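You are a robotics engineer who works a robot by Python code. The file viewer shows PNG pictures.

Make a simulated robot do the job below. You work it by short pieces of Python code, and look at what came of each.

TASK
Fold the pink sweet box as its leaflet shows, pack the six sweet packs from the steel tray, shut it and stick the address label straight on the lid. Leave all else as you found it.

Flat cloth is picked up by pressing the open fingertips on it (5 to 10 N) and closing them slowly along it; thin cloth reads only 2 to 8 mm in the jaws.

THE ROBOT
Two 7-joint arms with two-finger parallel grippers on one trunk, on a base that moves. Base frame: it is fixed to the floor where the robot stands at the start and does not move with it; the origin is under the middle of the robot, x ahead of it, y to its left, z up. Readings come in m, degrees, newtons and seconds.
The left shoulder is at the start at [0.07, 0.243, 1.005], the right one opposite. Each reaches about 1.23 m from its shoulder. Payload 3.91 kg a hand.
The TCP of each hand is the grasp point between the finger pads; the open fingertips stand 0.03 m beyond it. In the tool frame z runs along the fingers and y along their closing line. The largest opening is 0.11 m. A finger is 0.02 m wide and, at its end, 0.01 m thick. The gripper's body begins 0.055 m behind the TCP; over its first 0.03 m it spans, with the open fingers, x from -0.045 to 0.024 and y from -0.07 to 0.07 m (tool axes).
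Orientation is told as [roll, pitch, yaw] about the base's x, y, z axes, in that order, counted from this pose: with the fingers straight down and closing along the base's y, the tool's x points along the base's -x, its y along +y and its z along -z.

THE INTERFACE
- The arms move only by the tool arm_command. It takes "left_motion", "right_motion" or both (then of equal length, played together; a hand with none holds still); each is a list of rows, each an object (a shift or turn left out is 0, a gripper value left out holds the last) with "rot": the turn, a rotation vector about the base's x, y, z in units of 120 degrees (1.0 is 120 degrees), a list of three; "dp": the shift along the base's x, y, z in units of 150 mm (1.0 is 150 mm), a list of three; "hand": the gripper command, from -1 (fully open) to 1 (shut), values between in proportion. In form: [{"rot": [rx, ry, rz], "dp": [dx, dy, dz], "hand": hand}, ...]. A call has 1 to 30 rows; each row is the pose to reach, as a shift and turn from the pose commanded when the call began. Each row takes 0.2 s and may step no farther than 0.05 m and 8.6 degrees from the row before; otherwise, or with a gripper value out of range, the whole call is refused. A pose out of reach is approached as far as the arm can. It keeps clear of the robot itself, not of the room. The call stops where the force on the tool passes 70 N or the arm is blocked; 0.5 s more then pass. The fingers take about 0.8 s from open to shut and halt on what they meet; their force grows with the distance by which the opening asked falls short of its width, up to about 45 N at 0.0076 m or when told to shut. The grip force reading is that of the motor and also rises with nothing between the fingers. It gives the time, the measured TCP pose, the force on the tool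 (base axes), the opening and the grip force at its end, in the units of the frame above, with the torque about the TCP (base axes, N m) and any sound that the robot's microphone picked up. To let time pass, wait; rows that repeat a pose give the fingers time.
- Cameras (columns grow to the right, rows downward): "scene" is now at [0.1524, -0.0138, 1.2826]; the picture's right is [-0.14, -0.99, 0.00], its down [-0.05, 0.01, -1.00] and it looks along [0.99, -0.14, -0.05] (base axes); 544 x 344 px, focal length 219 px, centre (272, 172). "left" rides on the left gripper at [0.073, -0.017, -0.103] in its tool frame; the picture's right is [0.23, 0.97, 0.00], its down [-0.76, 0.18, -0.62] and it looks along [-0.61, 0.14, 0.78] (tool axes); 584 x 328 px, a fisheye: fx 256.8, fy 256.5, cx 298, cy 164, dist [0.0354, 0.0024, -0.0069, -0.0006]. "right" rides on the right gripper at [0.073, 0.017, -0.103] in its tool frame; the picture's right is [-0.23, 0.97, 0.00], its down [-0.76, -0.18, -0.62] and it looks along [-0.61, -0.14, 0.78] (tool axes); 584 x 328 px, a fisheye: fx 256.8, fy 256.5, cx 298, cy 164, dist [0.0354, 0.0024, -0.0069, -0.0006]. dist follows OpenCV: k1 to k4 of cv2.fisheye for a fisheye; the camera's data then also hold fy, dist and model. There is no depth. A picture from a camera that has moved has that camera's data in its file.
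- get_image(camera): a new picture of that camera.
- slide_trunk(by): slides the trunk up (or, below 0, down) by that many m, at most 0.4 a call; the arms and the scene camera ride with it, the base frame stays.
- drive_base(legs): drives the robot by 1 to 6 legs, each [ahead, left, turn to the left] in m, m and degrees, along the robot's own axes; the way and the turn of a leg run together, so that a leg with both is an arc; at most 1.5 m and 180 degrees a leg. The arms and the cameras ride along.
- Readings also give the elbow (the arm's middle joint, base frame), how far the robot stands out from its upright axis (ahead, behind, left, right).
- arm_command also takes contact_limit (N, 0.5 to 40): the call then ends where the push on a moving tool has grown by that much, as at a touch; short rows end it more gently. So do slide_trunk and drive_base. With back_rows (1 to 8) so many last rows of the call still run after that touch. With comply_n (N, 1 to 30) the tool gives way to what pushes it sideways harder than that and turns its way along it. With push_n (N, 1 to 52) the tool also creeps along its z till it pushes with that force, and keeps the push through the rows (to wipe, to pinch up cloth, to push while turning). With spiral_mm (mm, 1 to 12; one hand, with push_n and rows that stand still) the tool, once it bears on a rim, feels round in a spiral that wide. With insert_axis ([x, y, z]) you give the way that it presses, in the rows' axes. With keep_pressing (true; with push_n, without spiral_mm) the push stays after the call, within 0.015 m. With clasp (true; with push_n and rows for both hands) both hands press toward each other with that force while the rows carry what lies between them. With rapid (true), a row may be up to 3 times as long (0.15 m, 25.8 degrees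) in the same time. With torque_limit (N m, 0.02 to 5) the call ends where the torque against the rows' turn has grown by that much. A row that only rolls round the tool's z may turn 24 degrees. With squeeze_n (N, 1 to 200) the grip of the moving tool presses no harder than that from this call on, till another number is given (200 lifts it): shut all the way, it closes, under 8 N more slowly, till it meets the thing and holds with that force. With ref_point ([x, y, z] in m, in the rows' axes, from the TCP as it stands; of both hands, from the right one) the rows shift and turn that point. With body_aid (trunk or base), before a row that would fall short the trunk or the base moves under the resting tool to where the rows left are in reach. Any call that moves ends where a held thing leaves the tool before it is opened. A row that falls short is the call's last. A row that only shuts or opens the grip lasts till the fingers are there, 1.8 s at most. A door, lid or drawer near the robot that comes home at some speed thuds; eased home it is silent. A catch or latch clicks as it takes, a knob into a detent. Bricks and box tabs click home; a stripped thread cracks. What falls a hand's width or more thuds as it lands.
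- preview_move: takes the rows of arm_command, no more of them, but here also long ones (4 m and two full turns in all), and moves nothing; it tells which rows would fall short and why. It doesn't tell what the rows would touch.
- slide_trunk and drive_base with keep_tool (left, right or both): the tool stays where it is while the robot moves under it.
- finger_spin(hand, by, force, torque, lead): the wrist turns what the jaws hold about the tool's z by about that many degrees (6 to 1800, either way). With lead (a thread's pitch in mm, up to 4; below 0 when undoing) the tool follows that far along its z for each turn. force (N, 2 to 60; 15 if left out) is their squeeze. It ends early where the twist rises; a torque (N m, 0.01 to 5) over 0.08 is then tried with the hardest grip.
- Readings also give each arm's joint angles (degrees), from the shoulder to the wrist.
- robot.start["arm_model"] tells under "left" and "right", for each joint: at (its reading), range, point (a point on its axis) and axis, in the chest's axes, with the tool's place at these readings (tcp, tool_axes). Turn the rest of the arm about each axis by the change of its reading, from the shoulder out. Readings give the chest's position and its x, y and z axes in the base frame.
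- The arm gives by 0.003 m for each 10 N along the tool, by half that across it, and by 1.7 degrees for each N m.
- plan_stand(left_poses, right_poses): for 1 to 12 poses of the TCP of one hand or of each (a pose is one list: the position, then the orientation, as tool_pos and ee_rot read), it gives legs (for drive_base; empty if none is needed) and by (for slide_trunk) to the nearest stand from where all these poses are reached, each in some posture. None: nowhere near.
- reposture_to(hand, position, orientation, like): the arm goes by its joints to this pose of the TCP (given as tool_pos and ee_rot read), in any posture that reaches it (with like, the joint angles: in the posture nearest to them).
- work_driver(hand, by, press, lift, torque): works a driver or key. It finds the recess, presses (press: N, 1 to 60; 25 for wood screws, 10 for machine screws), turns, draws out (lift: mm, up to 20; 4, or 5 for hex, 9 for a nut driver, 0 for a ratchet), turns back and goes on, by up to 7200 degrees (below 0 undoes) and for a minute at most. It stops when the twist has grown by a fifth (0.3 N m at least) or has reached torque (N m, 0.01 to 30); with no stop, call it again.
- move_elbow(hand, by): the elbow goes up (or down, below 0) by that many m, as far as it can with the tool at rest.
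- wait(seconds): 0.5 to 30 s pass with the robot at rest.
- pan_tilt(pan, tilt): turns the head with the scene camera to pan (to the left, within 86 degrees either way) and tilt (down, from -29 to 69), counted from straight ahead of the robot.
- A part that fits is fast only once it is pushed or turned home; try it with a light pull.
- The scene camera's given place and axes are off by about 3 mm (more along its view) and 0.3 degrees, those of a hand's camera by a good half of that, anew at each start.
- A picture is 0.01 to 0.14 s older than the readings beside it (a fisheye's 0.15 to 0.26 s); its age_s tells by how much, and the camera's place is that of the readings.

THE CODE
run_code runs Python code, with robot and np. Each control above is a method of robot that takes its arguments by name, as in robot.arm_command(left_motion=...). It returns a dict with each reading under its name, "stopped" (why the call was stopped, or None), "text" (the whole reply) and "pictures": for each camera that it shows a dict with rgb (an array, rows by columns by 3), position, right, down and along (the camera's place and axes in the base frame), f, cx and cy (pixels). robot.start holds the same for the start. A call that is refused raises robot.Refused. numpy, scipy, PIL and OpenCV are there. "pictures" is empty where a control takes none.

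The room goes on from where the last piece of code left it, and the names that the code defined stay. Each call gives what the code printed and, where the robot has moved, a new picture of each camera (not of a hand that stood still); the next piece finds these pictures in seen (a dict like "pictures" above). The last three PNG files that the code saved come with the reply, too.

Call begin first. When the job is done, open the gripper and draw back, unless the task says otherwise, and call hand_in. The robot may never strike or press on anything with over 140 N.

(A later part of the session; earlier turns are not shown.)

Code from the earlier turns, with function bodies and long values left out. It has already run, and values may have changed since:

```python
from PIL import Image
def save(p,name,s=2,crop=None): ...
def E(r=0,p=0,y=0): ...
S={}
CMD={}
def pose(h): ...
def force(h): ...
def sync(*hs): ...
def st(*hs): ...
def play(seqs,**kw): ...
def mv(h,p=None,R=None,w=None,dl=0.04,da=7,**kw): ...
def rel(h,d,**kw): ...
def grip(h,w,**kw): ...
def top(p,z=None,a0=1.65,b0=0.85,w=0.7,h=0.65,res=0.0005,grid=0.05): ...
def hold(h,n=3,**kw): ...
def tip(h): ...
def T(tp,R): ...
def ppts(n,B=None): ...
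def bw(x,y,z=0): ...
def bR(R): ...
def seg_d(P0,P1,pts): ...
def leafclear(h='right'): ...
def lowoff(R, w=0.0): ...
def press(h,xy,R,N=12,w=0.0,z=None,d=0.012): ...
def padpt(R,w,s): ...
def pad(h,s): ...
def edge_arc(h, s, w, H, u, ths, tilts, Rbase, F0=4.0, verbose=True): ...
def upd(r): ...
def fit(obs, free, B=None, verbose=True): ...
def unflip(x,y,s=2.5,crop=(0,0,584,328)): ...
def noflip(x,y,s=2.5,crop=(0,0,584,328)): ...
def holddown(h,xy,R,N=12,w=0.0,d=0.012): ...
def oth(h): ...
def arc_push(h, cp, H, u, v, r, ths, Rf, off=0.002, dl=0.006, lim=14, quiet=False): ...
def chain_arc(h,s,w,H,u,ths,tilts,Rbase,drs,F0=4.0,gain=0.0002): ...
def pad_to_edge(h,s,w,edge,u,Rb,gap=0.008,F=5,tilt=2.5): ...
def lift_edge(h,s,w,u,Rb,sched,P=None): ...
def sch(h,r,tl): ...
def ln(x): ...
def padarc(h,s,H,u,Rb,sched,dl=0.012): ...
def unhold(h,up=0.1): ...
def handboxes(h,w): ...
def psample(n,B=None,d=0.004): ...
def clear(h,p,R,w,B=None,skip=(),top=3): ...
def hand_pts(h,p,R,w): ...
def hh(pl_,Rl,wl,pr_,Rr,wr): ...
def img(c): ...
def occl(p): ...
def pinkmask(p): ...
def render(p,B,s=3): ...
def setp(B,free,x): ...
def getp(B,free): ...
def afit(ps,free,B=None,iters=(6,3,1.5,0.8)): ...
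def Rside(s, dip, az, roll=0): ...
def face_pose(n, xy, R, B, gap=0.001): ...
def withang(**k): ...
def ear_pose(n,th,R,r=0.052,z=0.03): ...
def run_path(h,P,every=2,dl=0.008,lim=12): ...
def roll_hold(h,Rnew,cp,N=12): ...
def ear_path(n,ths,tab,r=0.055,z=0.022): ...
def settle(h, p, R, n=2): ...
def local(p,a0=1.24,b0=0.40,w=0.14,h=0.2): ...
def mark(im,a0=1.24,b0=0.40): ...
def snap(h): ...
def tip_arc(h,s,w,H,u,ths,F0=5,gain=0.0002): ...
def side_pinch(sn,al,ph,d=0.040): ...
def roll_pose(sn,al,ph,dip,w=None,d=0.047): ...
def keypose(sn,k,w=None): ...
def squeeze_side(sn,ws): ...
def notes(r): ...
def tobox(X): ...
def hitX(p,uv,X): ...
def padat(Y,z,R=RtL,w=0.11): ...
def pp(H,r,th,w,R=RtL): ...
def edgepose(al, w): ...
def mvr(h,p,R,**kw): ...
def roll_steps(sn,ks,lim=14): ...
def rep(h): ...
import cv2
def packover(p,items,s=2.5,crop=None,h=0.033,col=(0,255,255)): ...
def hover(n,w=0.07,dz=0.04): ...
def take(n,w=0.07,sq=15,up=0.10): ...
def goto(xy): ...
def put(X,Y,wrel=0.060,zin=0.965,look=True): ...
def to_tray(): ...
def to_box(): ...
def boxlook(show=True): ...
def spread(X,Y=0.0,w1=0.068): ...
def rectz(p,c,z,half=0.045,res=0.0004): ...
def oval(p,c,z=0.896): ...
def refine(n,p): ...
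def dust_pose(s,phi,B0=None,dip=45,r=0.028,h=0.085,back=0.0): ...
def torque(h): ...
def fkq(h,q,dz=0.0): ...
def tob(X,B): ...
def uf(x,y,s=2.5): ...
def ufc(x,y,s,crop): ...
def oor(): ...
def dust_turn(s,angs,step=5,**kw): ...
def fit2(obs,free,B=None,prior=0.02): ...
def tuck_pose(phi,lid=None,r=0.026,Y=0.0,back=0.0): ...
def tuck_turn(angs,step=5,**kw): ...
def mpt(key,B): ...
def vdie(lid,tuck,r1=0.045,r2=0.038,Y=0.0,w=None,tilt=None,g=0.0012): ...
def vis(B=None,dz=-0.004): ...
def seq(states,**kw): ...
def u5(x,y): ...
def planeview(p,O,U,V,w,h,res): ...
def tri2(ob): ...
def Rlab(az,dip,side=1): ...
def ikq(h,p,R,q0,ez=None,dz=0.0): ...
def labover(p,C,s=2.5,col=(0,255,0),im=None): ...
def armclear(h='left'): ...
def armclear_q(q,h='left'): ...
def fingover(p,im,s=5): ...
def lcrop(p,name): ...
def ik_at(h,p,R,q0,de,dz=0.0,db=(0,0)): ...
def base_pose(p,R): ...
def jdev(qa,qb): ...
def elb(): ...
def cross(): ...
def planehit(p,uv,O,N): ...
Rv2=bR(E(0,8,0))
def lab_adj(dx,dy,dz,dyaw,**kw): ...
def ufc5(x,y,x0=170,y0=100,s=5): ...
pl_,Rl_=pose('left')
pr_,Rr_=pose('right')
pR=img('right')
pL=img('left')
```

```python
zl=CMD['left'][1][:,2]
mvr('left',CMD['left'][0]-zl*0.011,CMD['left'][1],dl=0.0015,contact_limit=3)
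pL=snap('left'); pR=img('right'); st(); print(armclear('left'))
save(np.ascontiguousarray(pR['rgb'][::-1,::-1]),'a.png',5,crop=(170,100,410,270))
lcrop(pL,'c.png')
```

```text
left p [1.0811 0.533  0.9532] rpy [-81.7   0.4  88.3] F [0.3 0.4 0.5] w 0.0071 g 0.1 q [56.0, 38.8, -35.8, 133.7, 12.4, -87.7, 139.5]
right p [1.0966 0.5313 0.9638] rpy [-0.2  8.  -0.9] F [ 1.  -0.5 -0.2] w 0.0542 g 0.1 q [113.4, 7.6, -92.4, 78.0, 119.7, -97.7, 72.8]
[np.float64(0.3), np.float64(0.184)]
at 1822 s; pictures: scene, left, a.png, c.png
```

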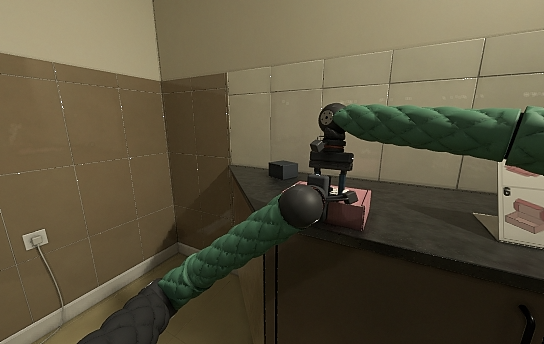

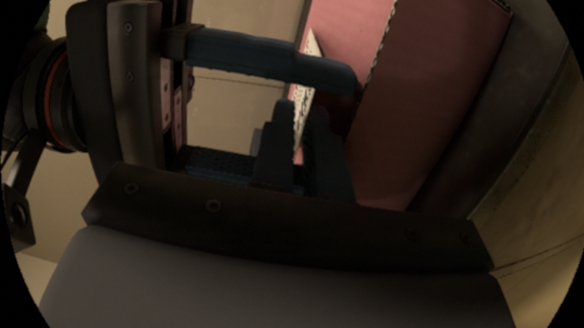

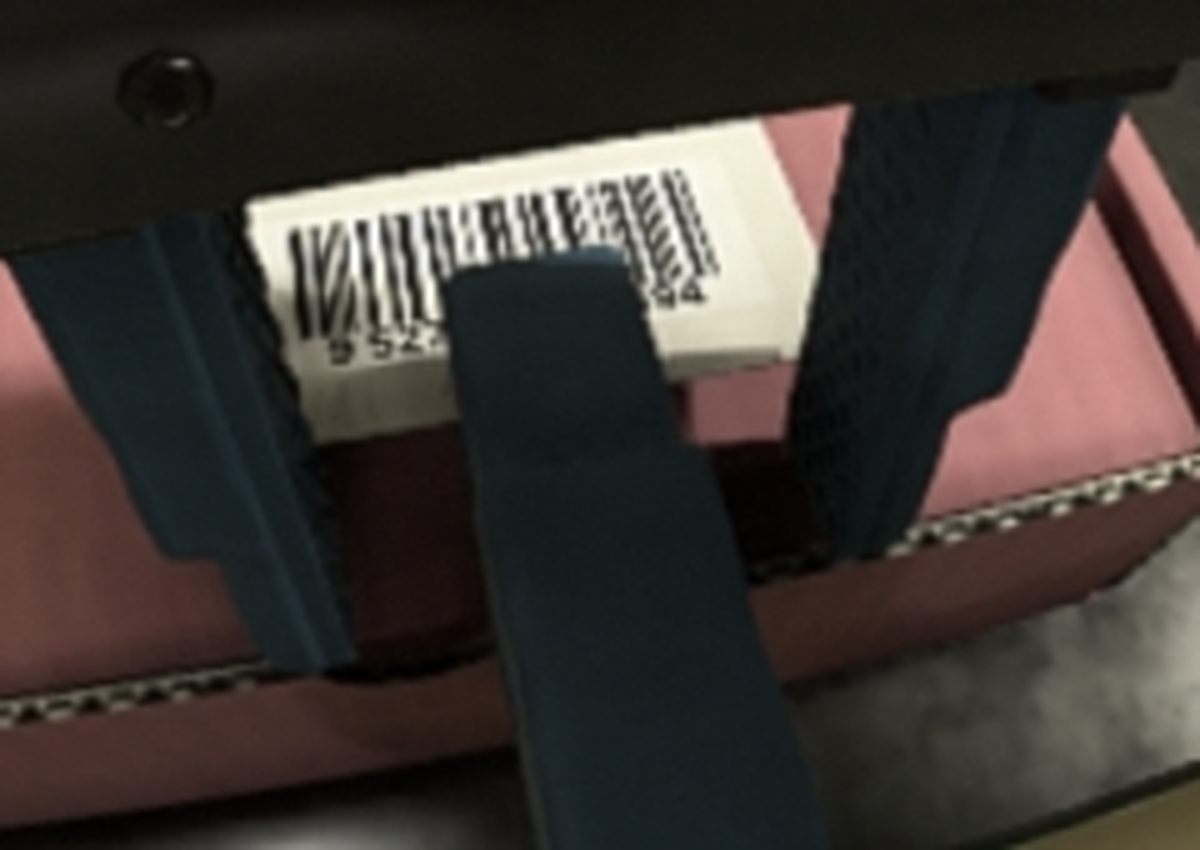

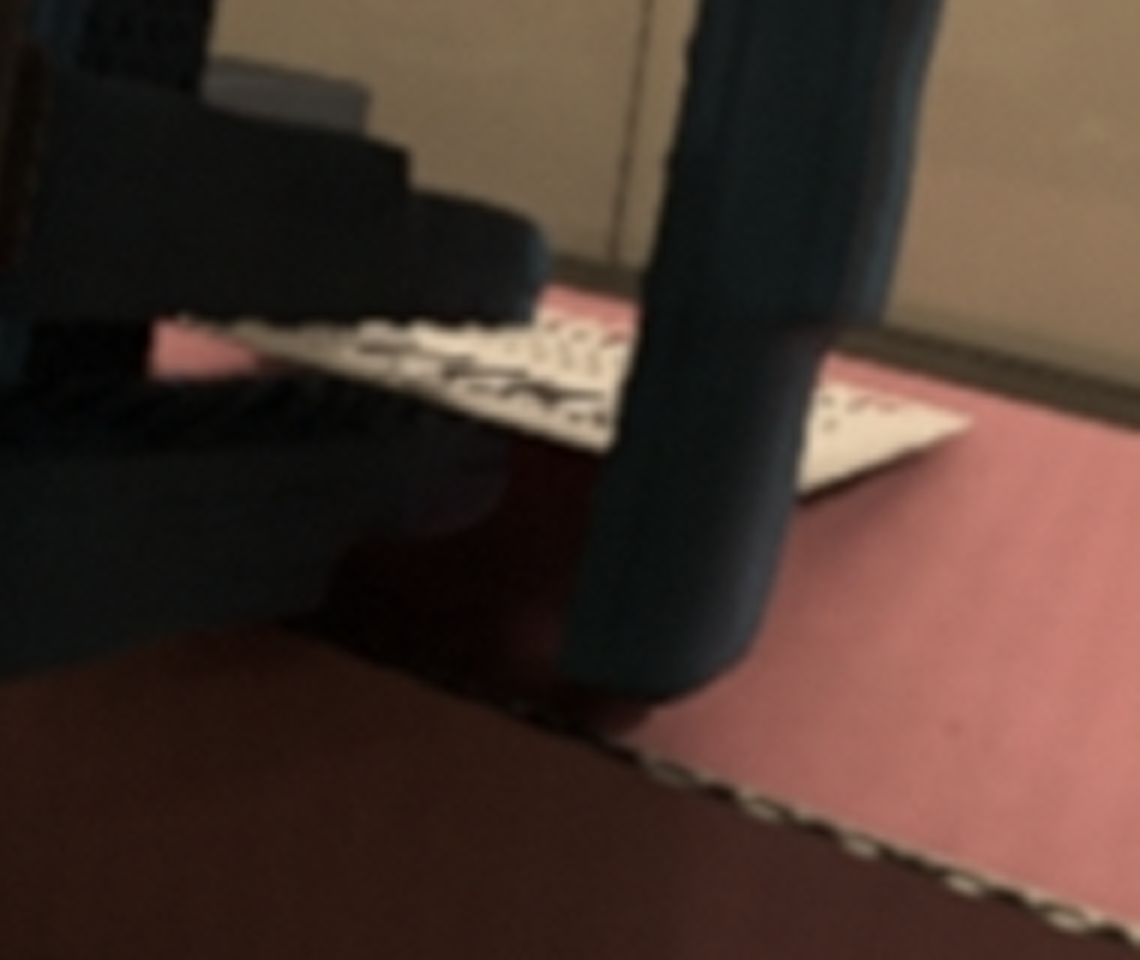

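```python
mvr('left',CMD['left'][0]-bR(np.array([0.020,0,0])),CMD['left'][1],dl=0.0012,contact_limit=3)
pL=snap('left'); pR=img('right'); st(); print(armclear('left'))
save(np.ascontiguousarray(pR['rgb'][::-1,::-1]),'a.png',5,crop=(170,100,410,270))
lcrop(pL,'c.png')
```

```text
left p [1.0633 0.5331 0.9528] rpy [-81.7   0.4  88.3] F [ 0.8 -0.2 -0.3] w 0.0071 g 0.0 q [55.7, 39.2, -35.6, 136.0, 12.6, -89.5, 140.1]
right p [1.0966 0.5313 0.9638] rpy [-0.2  8.  -0.9] F [-0.3 -0.4 -0.1] w 0.0542 g 0.1 q [113.4, 7.6, -92.4, 78.0, 119.7, -97.7, 72.8]
[np.float64(0.304), np.float64(0.199)]
at 1826 s; pictures: scene, left, a.png, c.png
```

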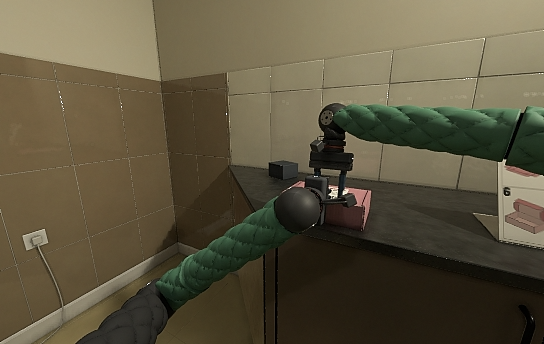

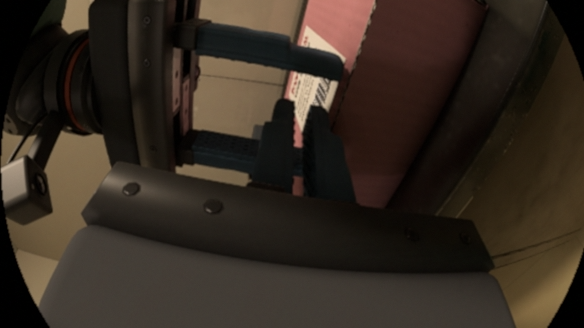

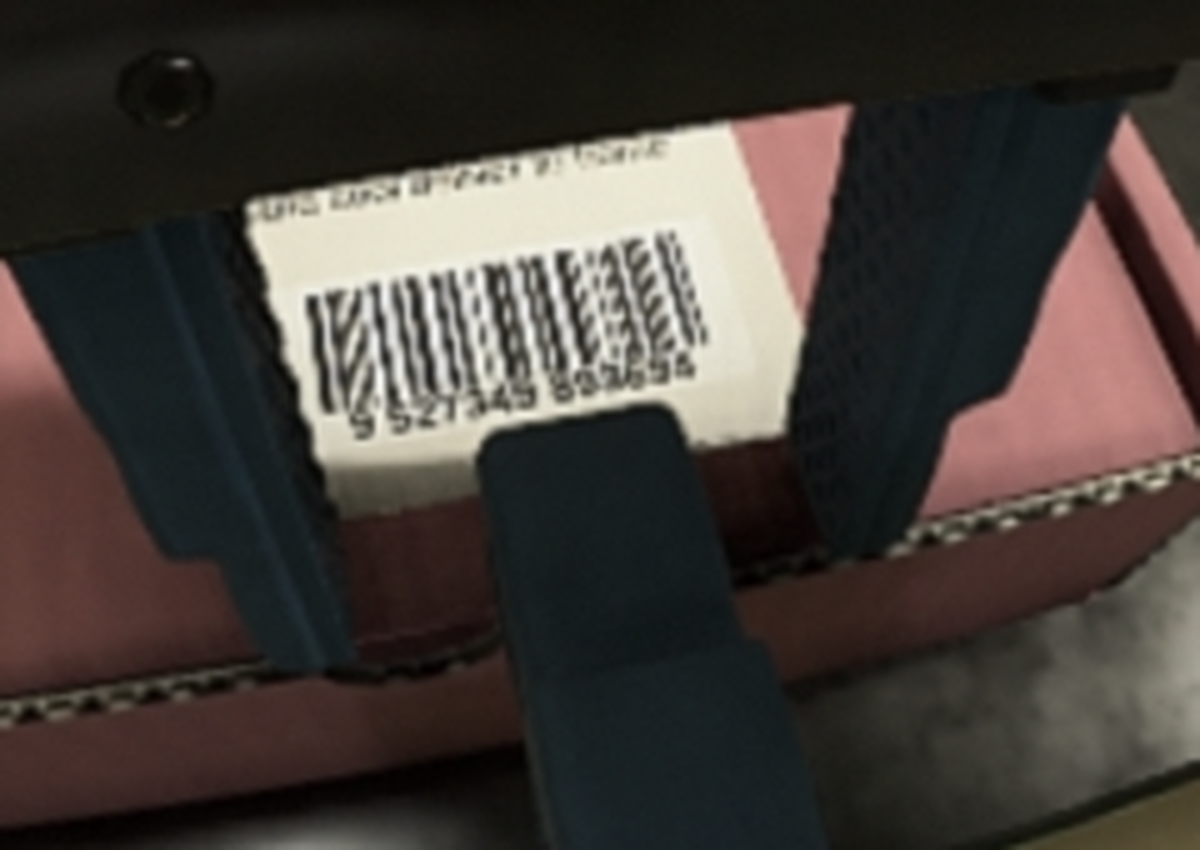

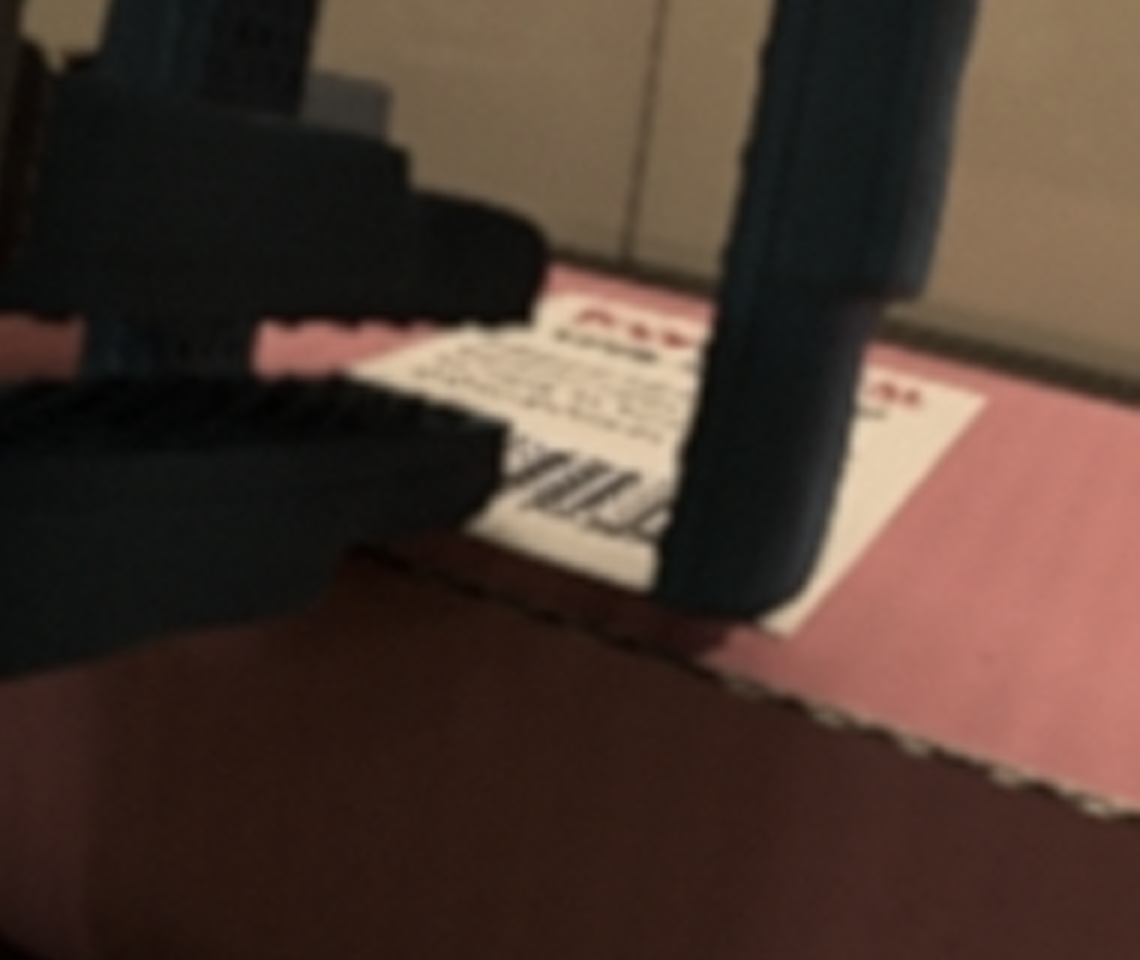

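```python
rel('right',[0,0,0.03],dl=0.006)
mvr('left',CMD['left'][0]-bR(np.array([0.018,0,0])),CMD['left'][1],dl=0.006)
rel('right',[0,0,0.04],dl=0.015)
mv('right',bw(-0.035,-0.02,0.245),Rv2,w=0.11,dl=0.015)
pR=snap('right'); pL=img('left'); st()
im=top(pR,z=0.926,a0=1.28,b0=0.70,w=0.30,h=0.24,res=0.00025,grid=0.02); Image.fromarray(im).save('b.png')
lcrop(pL,'c.png')
```

```text
left p [1.044  0.5337 0.9539] rpy [-81.7   0.2  88.3] F [0.2 0.  0.2] w 0.0071 g 0.0 q [55.6, 39.7, -35.4, 138.2, 12.9, -91.3, 140.6]
right p [1.1274 0.5314 1.1055] rpy [-0.2  7.9 -1. ] F [ 0.4 -0.1  0.2] w 0.1101 g 0.1 q [119.8, 2.4, -89.5, 61.1, 122.8, -108.5, 65.4]
at 1832 s; pictures: scene, right, left, b.png, c.png
```

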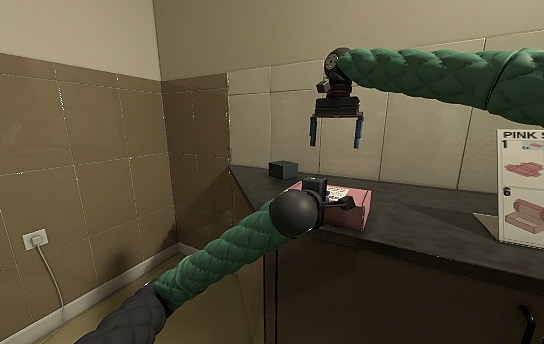

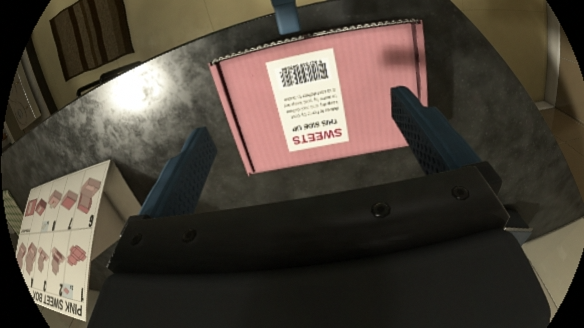

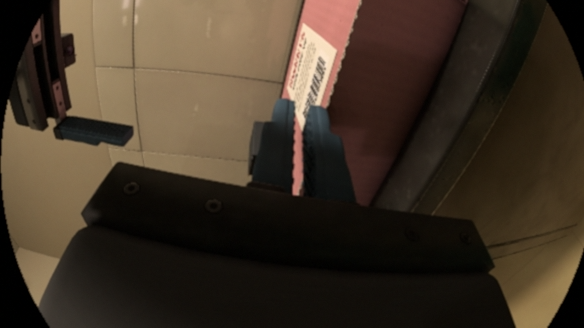

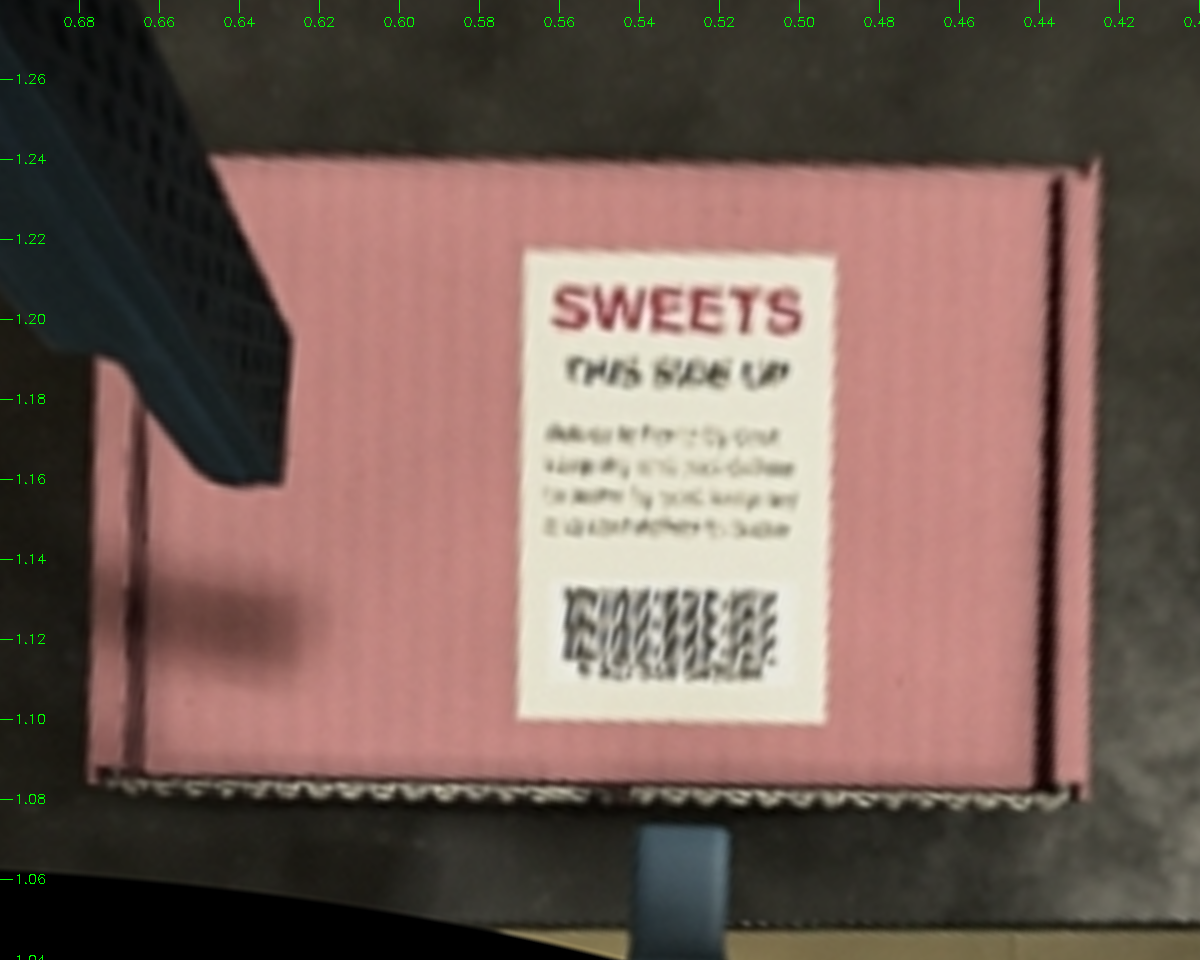

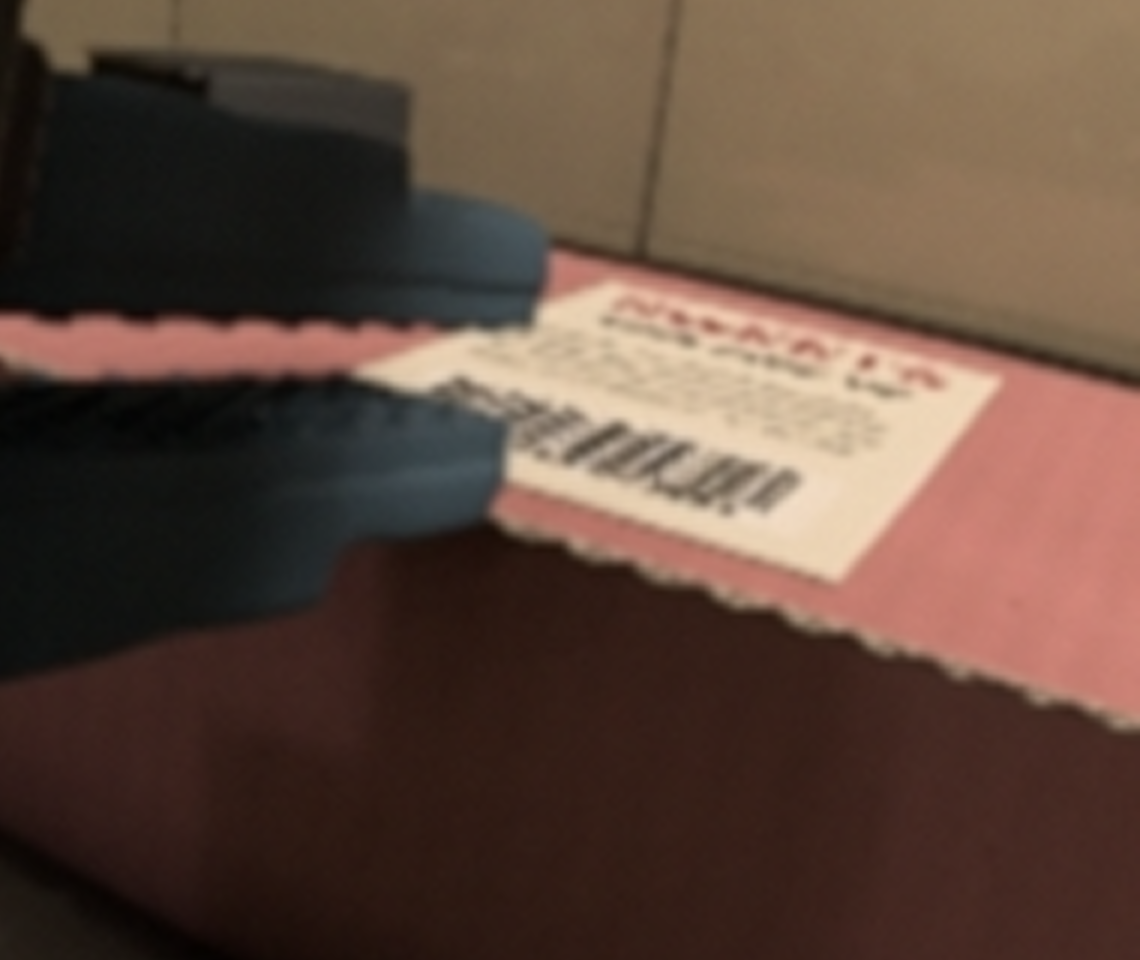

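```python
Rq_=bR(E(0,0,0)); LC=np.array([1.158,0.531,0.930])
def labpt(x,y,z=0): return LC+bR(np.array([x,y,z+x*0.023]))
print(hh(*pose('left'),0.007,T(labpt(-0.042,0),Rq_),Rq_,0.045))
def press(x,y,w,F=10):
    mv('right',T(labpt(x,y,0.012),Rq_),Rq_,w=w,dl=0.012); hold('right',2)
    mv('right',T(labpt(x,y,-0.006),Rq_),Rq_,dl=0.001,contact_limit=3)
    t0=tip('right'); f0=force('right')
    p,R=CMD['right']
    play({'right':[(p,R,None)]*10},push_n=F)
    t1=tip('right'); f1=force('right')
    print('touch',np.round(t0,4),np.round(f0,1),'pressed',np.round(t1,4),np.round(f1,1))
    sync('right'); 
    pl=img('left')
    rel('right',[0,0,0.016],dl=0.003)
    return pl
```

```text
22
at 1832 s; pictures: none, as the robot has not moved
```

```python
mv('right',T(labpt(0,0,0.06),Rq_),Rq_,w=0.015,dl=0.02)
pl=press(0,0,0.015,10)
lcrop(pl,'c.png'); st()
```

```text
STOPPED stopped in row 15 (right hand): the force on the tool changed by as much as was asked; the commanded pose now lies on the row's line, as far along as the tool got
touch [1.1576 0.5297 0.9309] [-0.8 -0.3 -0.4] pressed [1.1579 0.5297 0.9304] [-1.8 -2.6 10.1]
left p [1.0434 0.5344 0.9521] rpy [-81.7   0.2  88.3] F [-0.4  0.1 -0.1] w 0.0071 g 0.0 q [55.7, 39.6, -35.3, 138.2, 13.0, -91.4, 140.6]
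right p [1.1585 0.5323 0.9725] rpy [-0.1 -0.3 -0.9] F [-0.4 -0.   0.7] w 0.0153 g 0.0 q [113.9, 5.6, -93.8, 71.4, 112.2, -95.9, 67.2]
at 1842 s; pictures: scene, right, c.png
```

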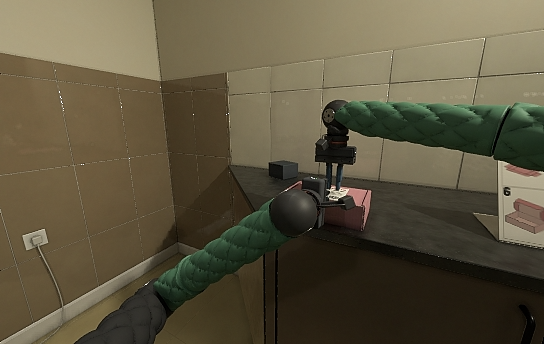

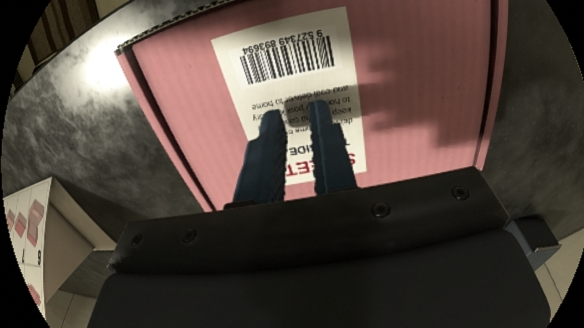

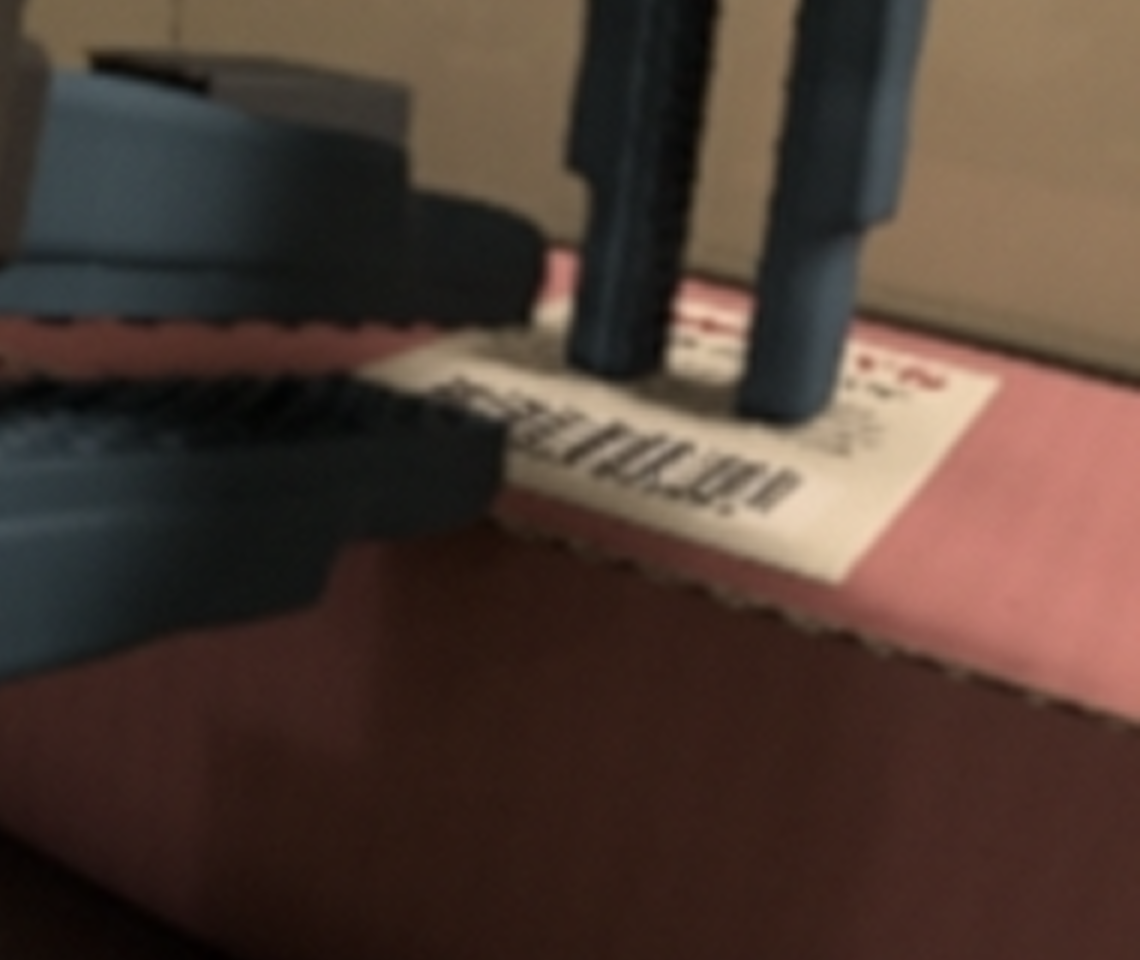

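```python
for x,w in ((0.043,0.046),(0.043,0.008),(0.0,0.046),(-0.043,0.046),(-0.043,0.008)):
    pl=press(x,0,w,11)
lcrop(pl,'c.png')
rel('right',[0,0,0.05],dl=0.015)
mv('right',bw(-0.035,-0.02,0.245),Rv2,w=0.11,dl=0.015)
pR2=snap('right'); st()
im=top(pR2,z=0.926,a0=1.28,b0=0.70,w=0.30,h=0.24,res=0.00025,grid=0.02); Image.fromarray(im).save('b.png')
```

```text
STOPPED stopped in row 10 (right hand): the force on the tool changed by as much as was asked; the commanded pose now lies on the row's line, as far along as the tool got
touch [1.2004 0.5314 0.9321] [-0.2  0.4 -0.1] pressed [1.2001 0.5307 0.9317] [1.9 0.6 9.8]
STOPPED stopped in row 7 (right hand): the force on the tool changed by as much as was asked; the commanded pose now lies on the row's line, as far along as the tool got
touch [1.2019 0.5305 0.9306] [-0.  -0.4  1.1] pressed [1.2028 0.5288 0.9318] [ 1.5  0.2 10.3]
STOPPED stopped in row 9 (right hand): the force on the tool changed by as much as was asked; the commanded pose now lies on the row's line, as far along as the tool got
touch [1.1565 0.5333 0.9293] [-0.8 -0.4  2. ] pressed [1.1565 0.5333 0.9289] [ 1.5  2.2 10.3]
STOPPED stopped in row 11 (right hand): the force on the tool changed by as much as was asked; the commanded pose now lies on the row's line, as far along as the tool got
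touch [1.1169 0.5309 0.9289] [ 0.  -0.7  2.1] pressed [1.1166 0.531  0.9285] [ 2.9  0.5 11.8]
STOPPED stopped in row 10 (right hand): the force on the tool changed by as much as was asked; the commanded pose now lies on the row's line, as far along as the tool got
touch [1.1135 0.5323 0.9297] [ 0.  -0.2  0.9] pressed [1.1141 0.5334 0.928 ] [ 2.   0.9 13.5]
left p [1.0434 0.5344 0.9519] rpy [-81.7   0.2  88.3] F [-0.5  0.3 -0.1] w 0.0071 g 0.0 q [55.3, 39.7, -35.5, 138.3, 12.7, -91.2, 140.7]
right p [1.1277 0.5318 1.1023] rpy [ 0.1  8.2 -0.9] F [ 0.4  0.  -0.6] w 0.1097 g 0.0 q [119.1, 2.5, -89.1, 61.4, 122.6, -108.4, 65.7]
at 1884 s; pictures: scene, right, c.png, b.png
```

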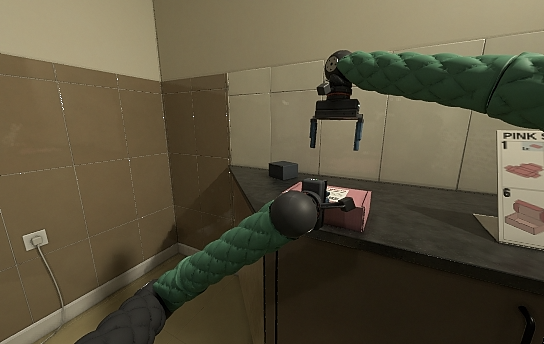

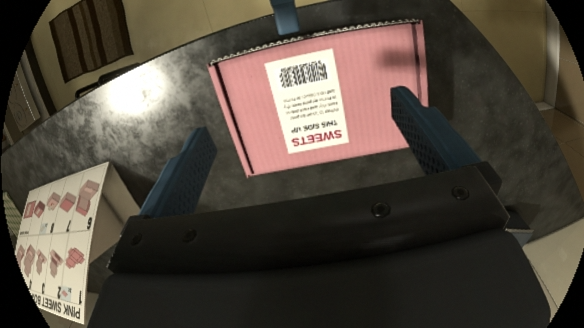

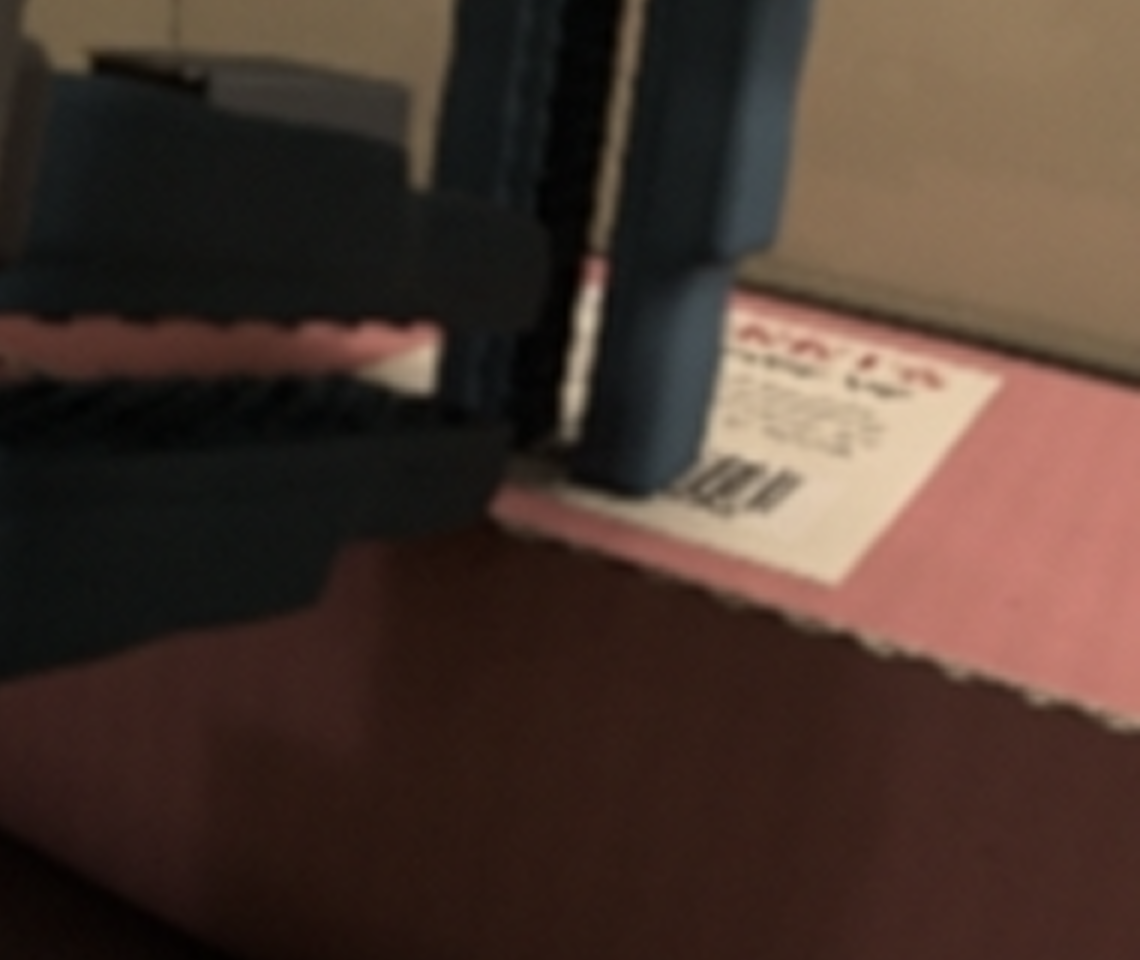

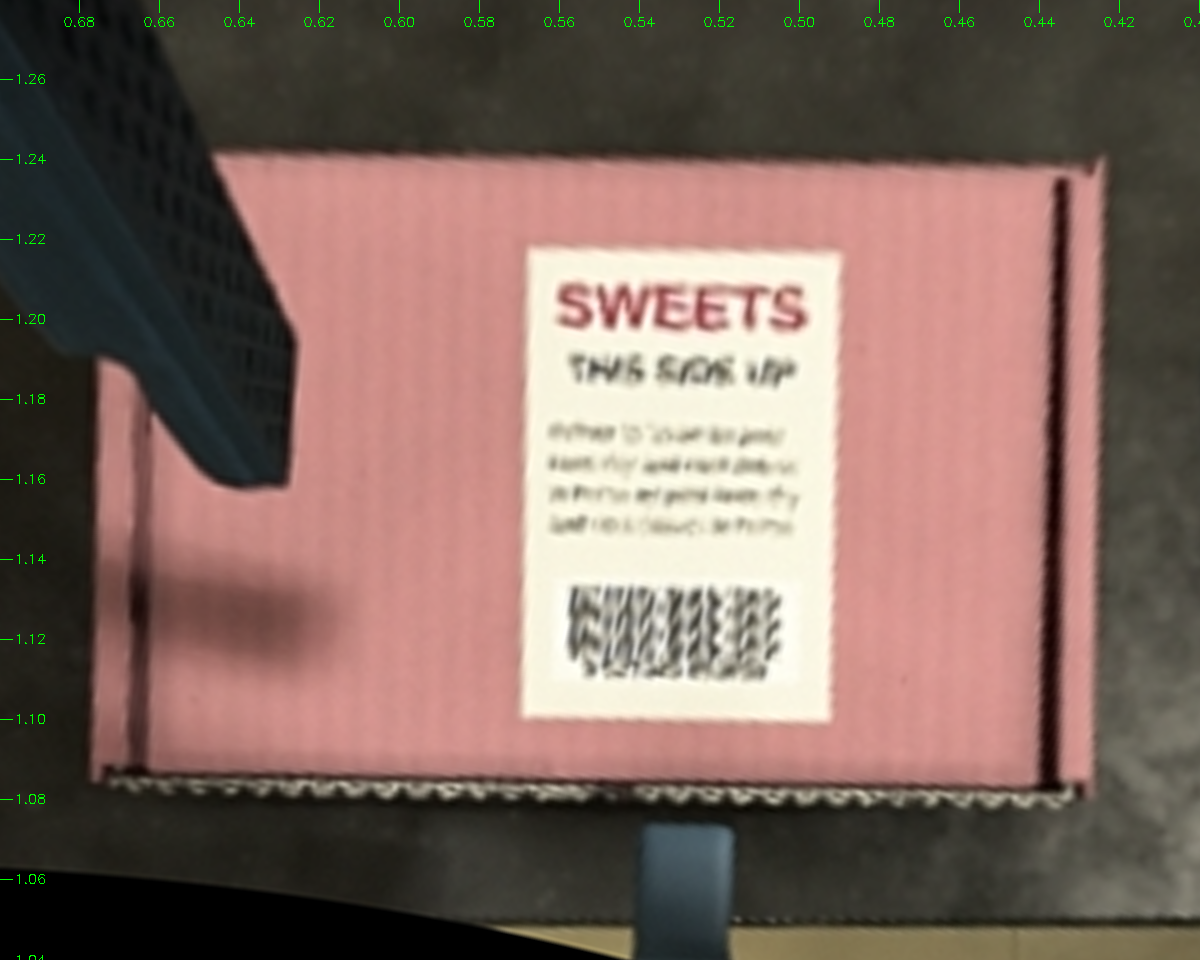

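```python
pA=img('left')
mv('right',T(labpt(-0.01,0,0.06),Rq_),Rq_,w=0.02,dl=0.02)
mv('right',T(labpt(-0.01,0,0.010),Rq_),Rq_,dl=0.012); hold('right',2)
mv('right',T(labpt(-0.01,0,-0.006),Rq_),Rq_,dl=0.001,contact_limit=2.5)
p,R=CMD['right']
play({'right':[(p,R,None)]*4},push_n=4)
print(np.round(tip('right'),4),force('right'))
p,R=CMD['right']
play({'right':[(p+bR(np.array([0.001*k,0,0])),R,None) for k in (1,2,3,4,5,6,6,6)]},push_n=4)
print(np.round(tip('right'),4),force('right'))
pB=img('left')
rel('right',[0,0,0.016],dl=0.003); hold('right',2)
pC=img('left')
def lc(p): return np.rot90(cv2.resize(p['rgb'],None,fx=6,fy=6,interpolation=cv2.INTER_CUBIC)[60:840,1680:2200],-1).copy()
Image.fromarray(np.vstack([lc(pA),lc(pB),lc(pC)])).save('c.png')
```

```text
STOPPED stopped in row 7 (right hand): the force on the tool changed by as much as was asked; the commanded pose now lies on the row's line, as far along as the tool got
[1.149  0.5316 0.9294] [-1.0341 -1.2412  3.3   ]
[1.1534 0.5323 0.9304] [-2.4656  0.1447  4.1   ]
at 1895 s; pictures: scene, right, c.png
```

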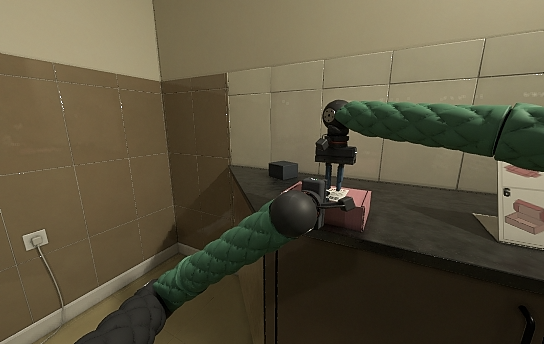

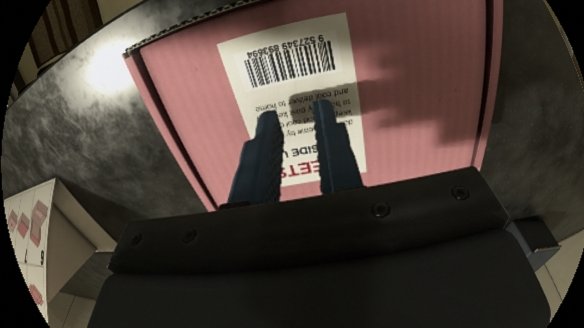

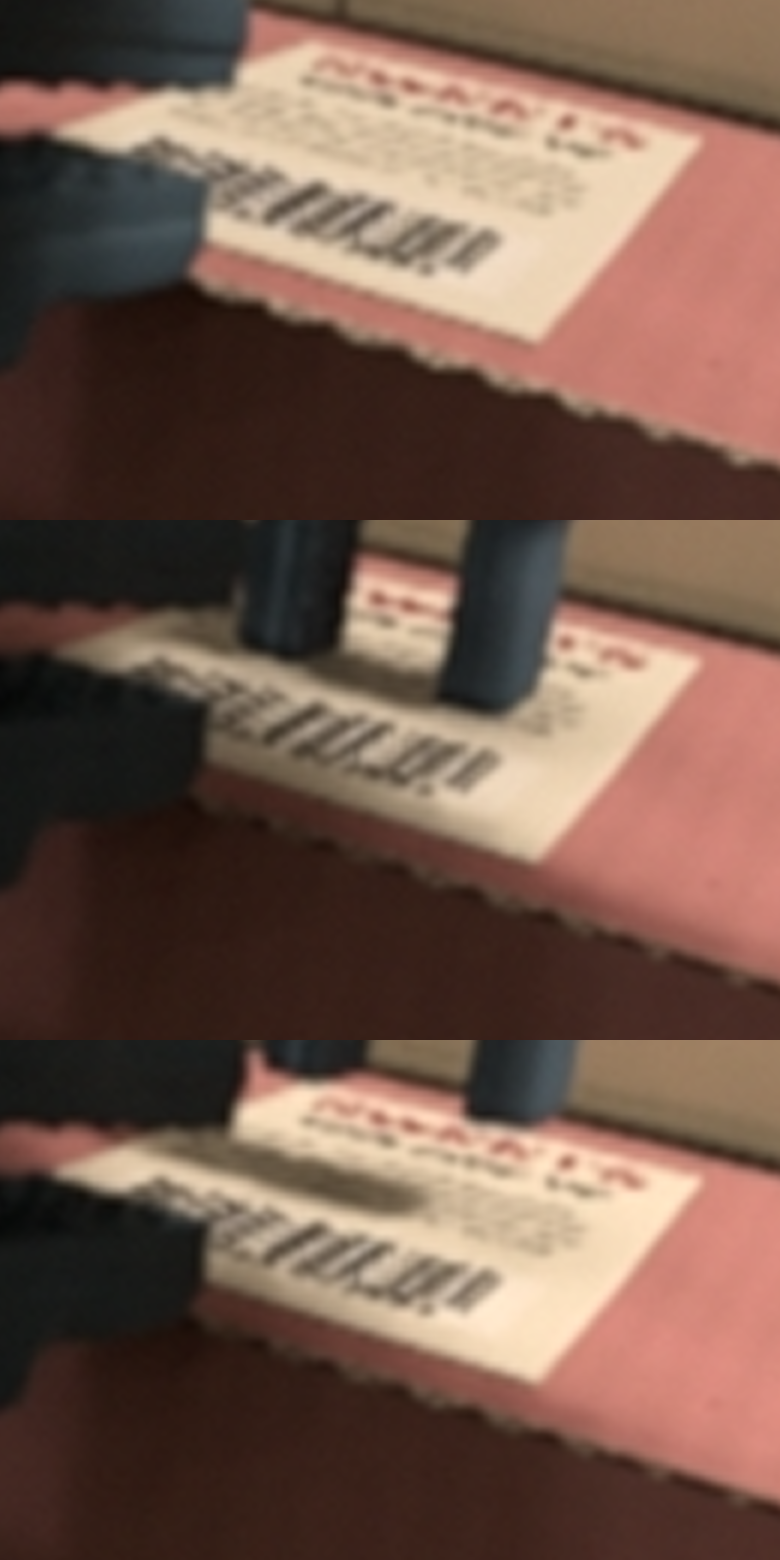

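```python
for w in (0.010,0.046):
    mv('right',T(labpt(-0.042,0,0.012),Rq_),Rq_,w=w,dl=0.012); hold('right',2)
    mv('right',T(labpt(-0.042,0,-0.006),Rq_),Rq_,dl=0.001,contact_limit=2.5)
    hold('right',4,push_n=5)
    p,R=CMD['right']
    play({'right':[(p+bR(np.array([x,0,0.023*x])),R,None) for x in list(np.linspace(0.003,0.082,26))+[0.082]*2]},push_n=5)
    print(np.round(tip('right'),4),np.round(force('right'),1))
    rel('right',[0,0,0.016],dl=0.003); hold('right',2)
rel('right',[0,0,0.05],dl=0.015)
mv('right',bw(-0.035,-0.02,0.245),Rv2,w=0.11,dl=0.015)
pR3=snap('right'); pD=img('left'); st()
im=top(pR3,z=0.926,a0=1.28,b0=0.70,w=0.30,h=0.24,res=0.00025,grid=0.02); Image.fromarray(im).save('b.png')
Image.fromarray(np.vstack([lc(pA),lc(pD)])).save('c.png')
```

```text
STOPPED stopped in row 13 (right hand): the force on the tool changed by as much as was asked; the commanded pose now lies on the row's line, as far along as the tool got
[1.1981 0.5278 0.9303] [-3.5  0.2  5.7]
STOPPED stopped in row 14 (right hand): the force on the tool changed by as much as was asked; the commanded pose now lies on the row's line, as far along as the tool got
[1.1988 0.5304 0.9311] [-2.3  0.3  5.1]
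left p [1.0434 0.5344 0.9519] rpy [-81.7   0.2  88.3] F [ 0.5  0.8 -0.4] w 0.0071 g 0.0 q [55.5, 39.7, -35.4, 138.2, 12.8, -91.3, 140.6]
right p [1.127  0.5328 1.103 ] rpy [ 0.3  7.9 -0.5] F [-0.7  0.4  0.3] w 0.1096 g 0.1 q [119.0, 2.4, -88.4, 61.4, 122.0, -108.5, 65.6]
at 1927 s; pictures: scene, right, b.png, c.png
```

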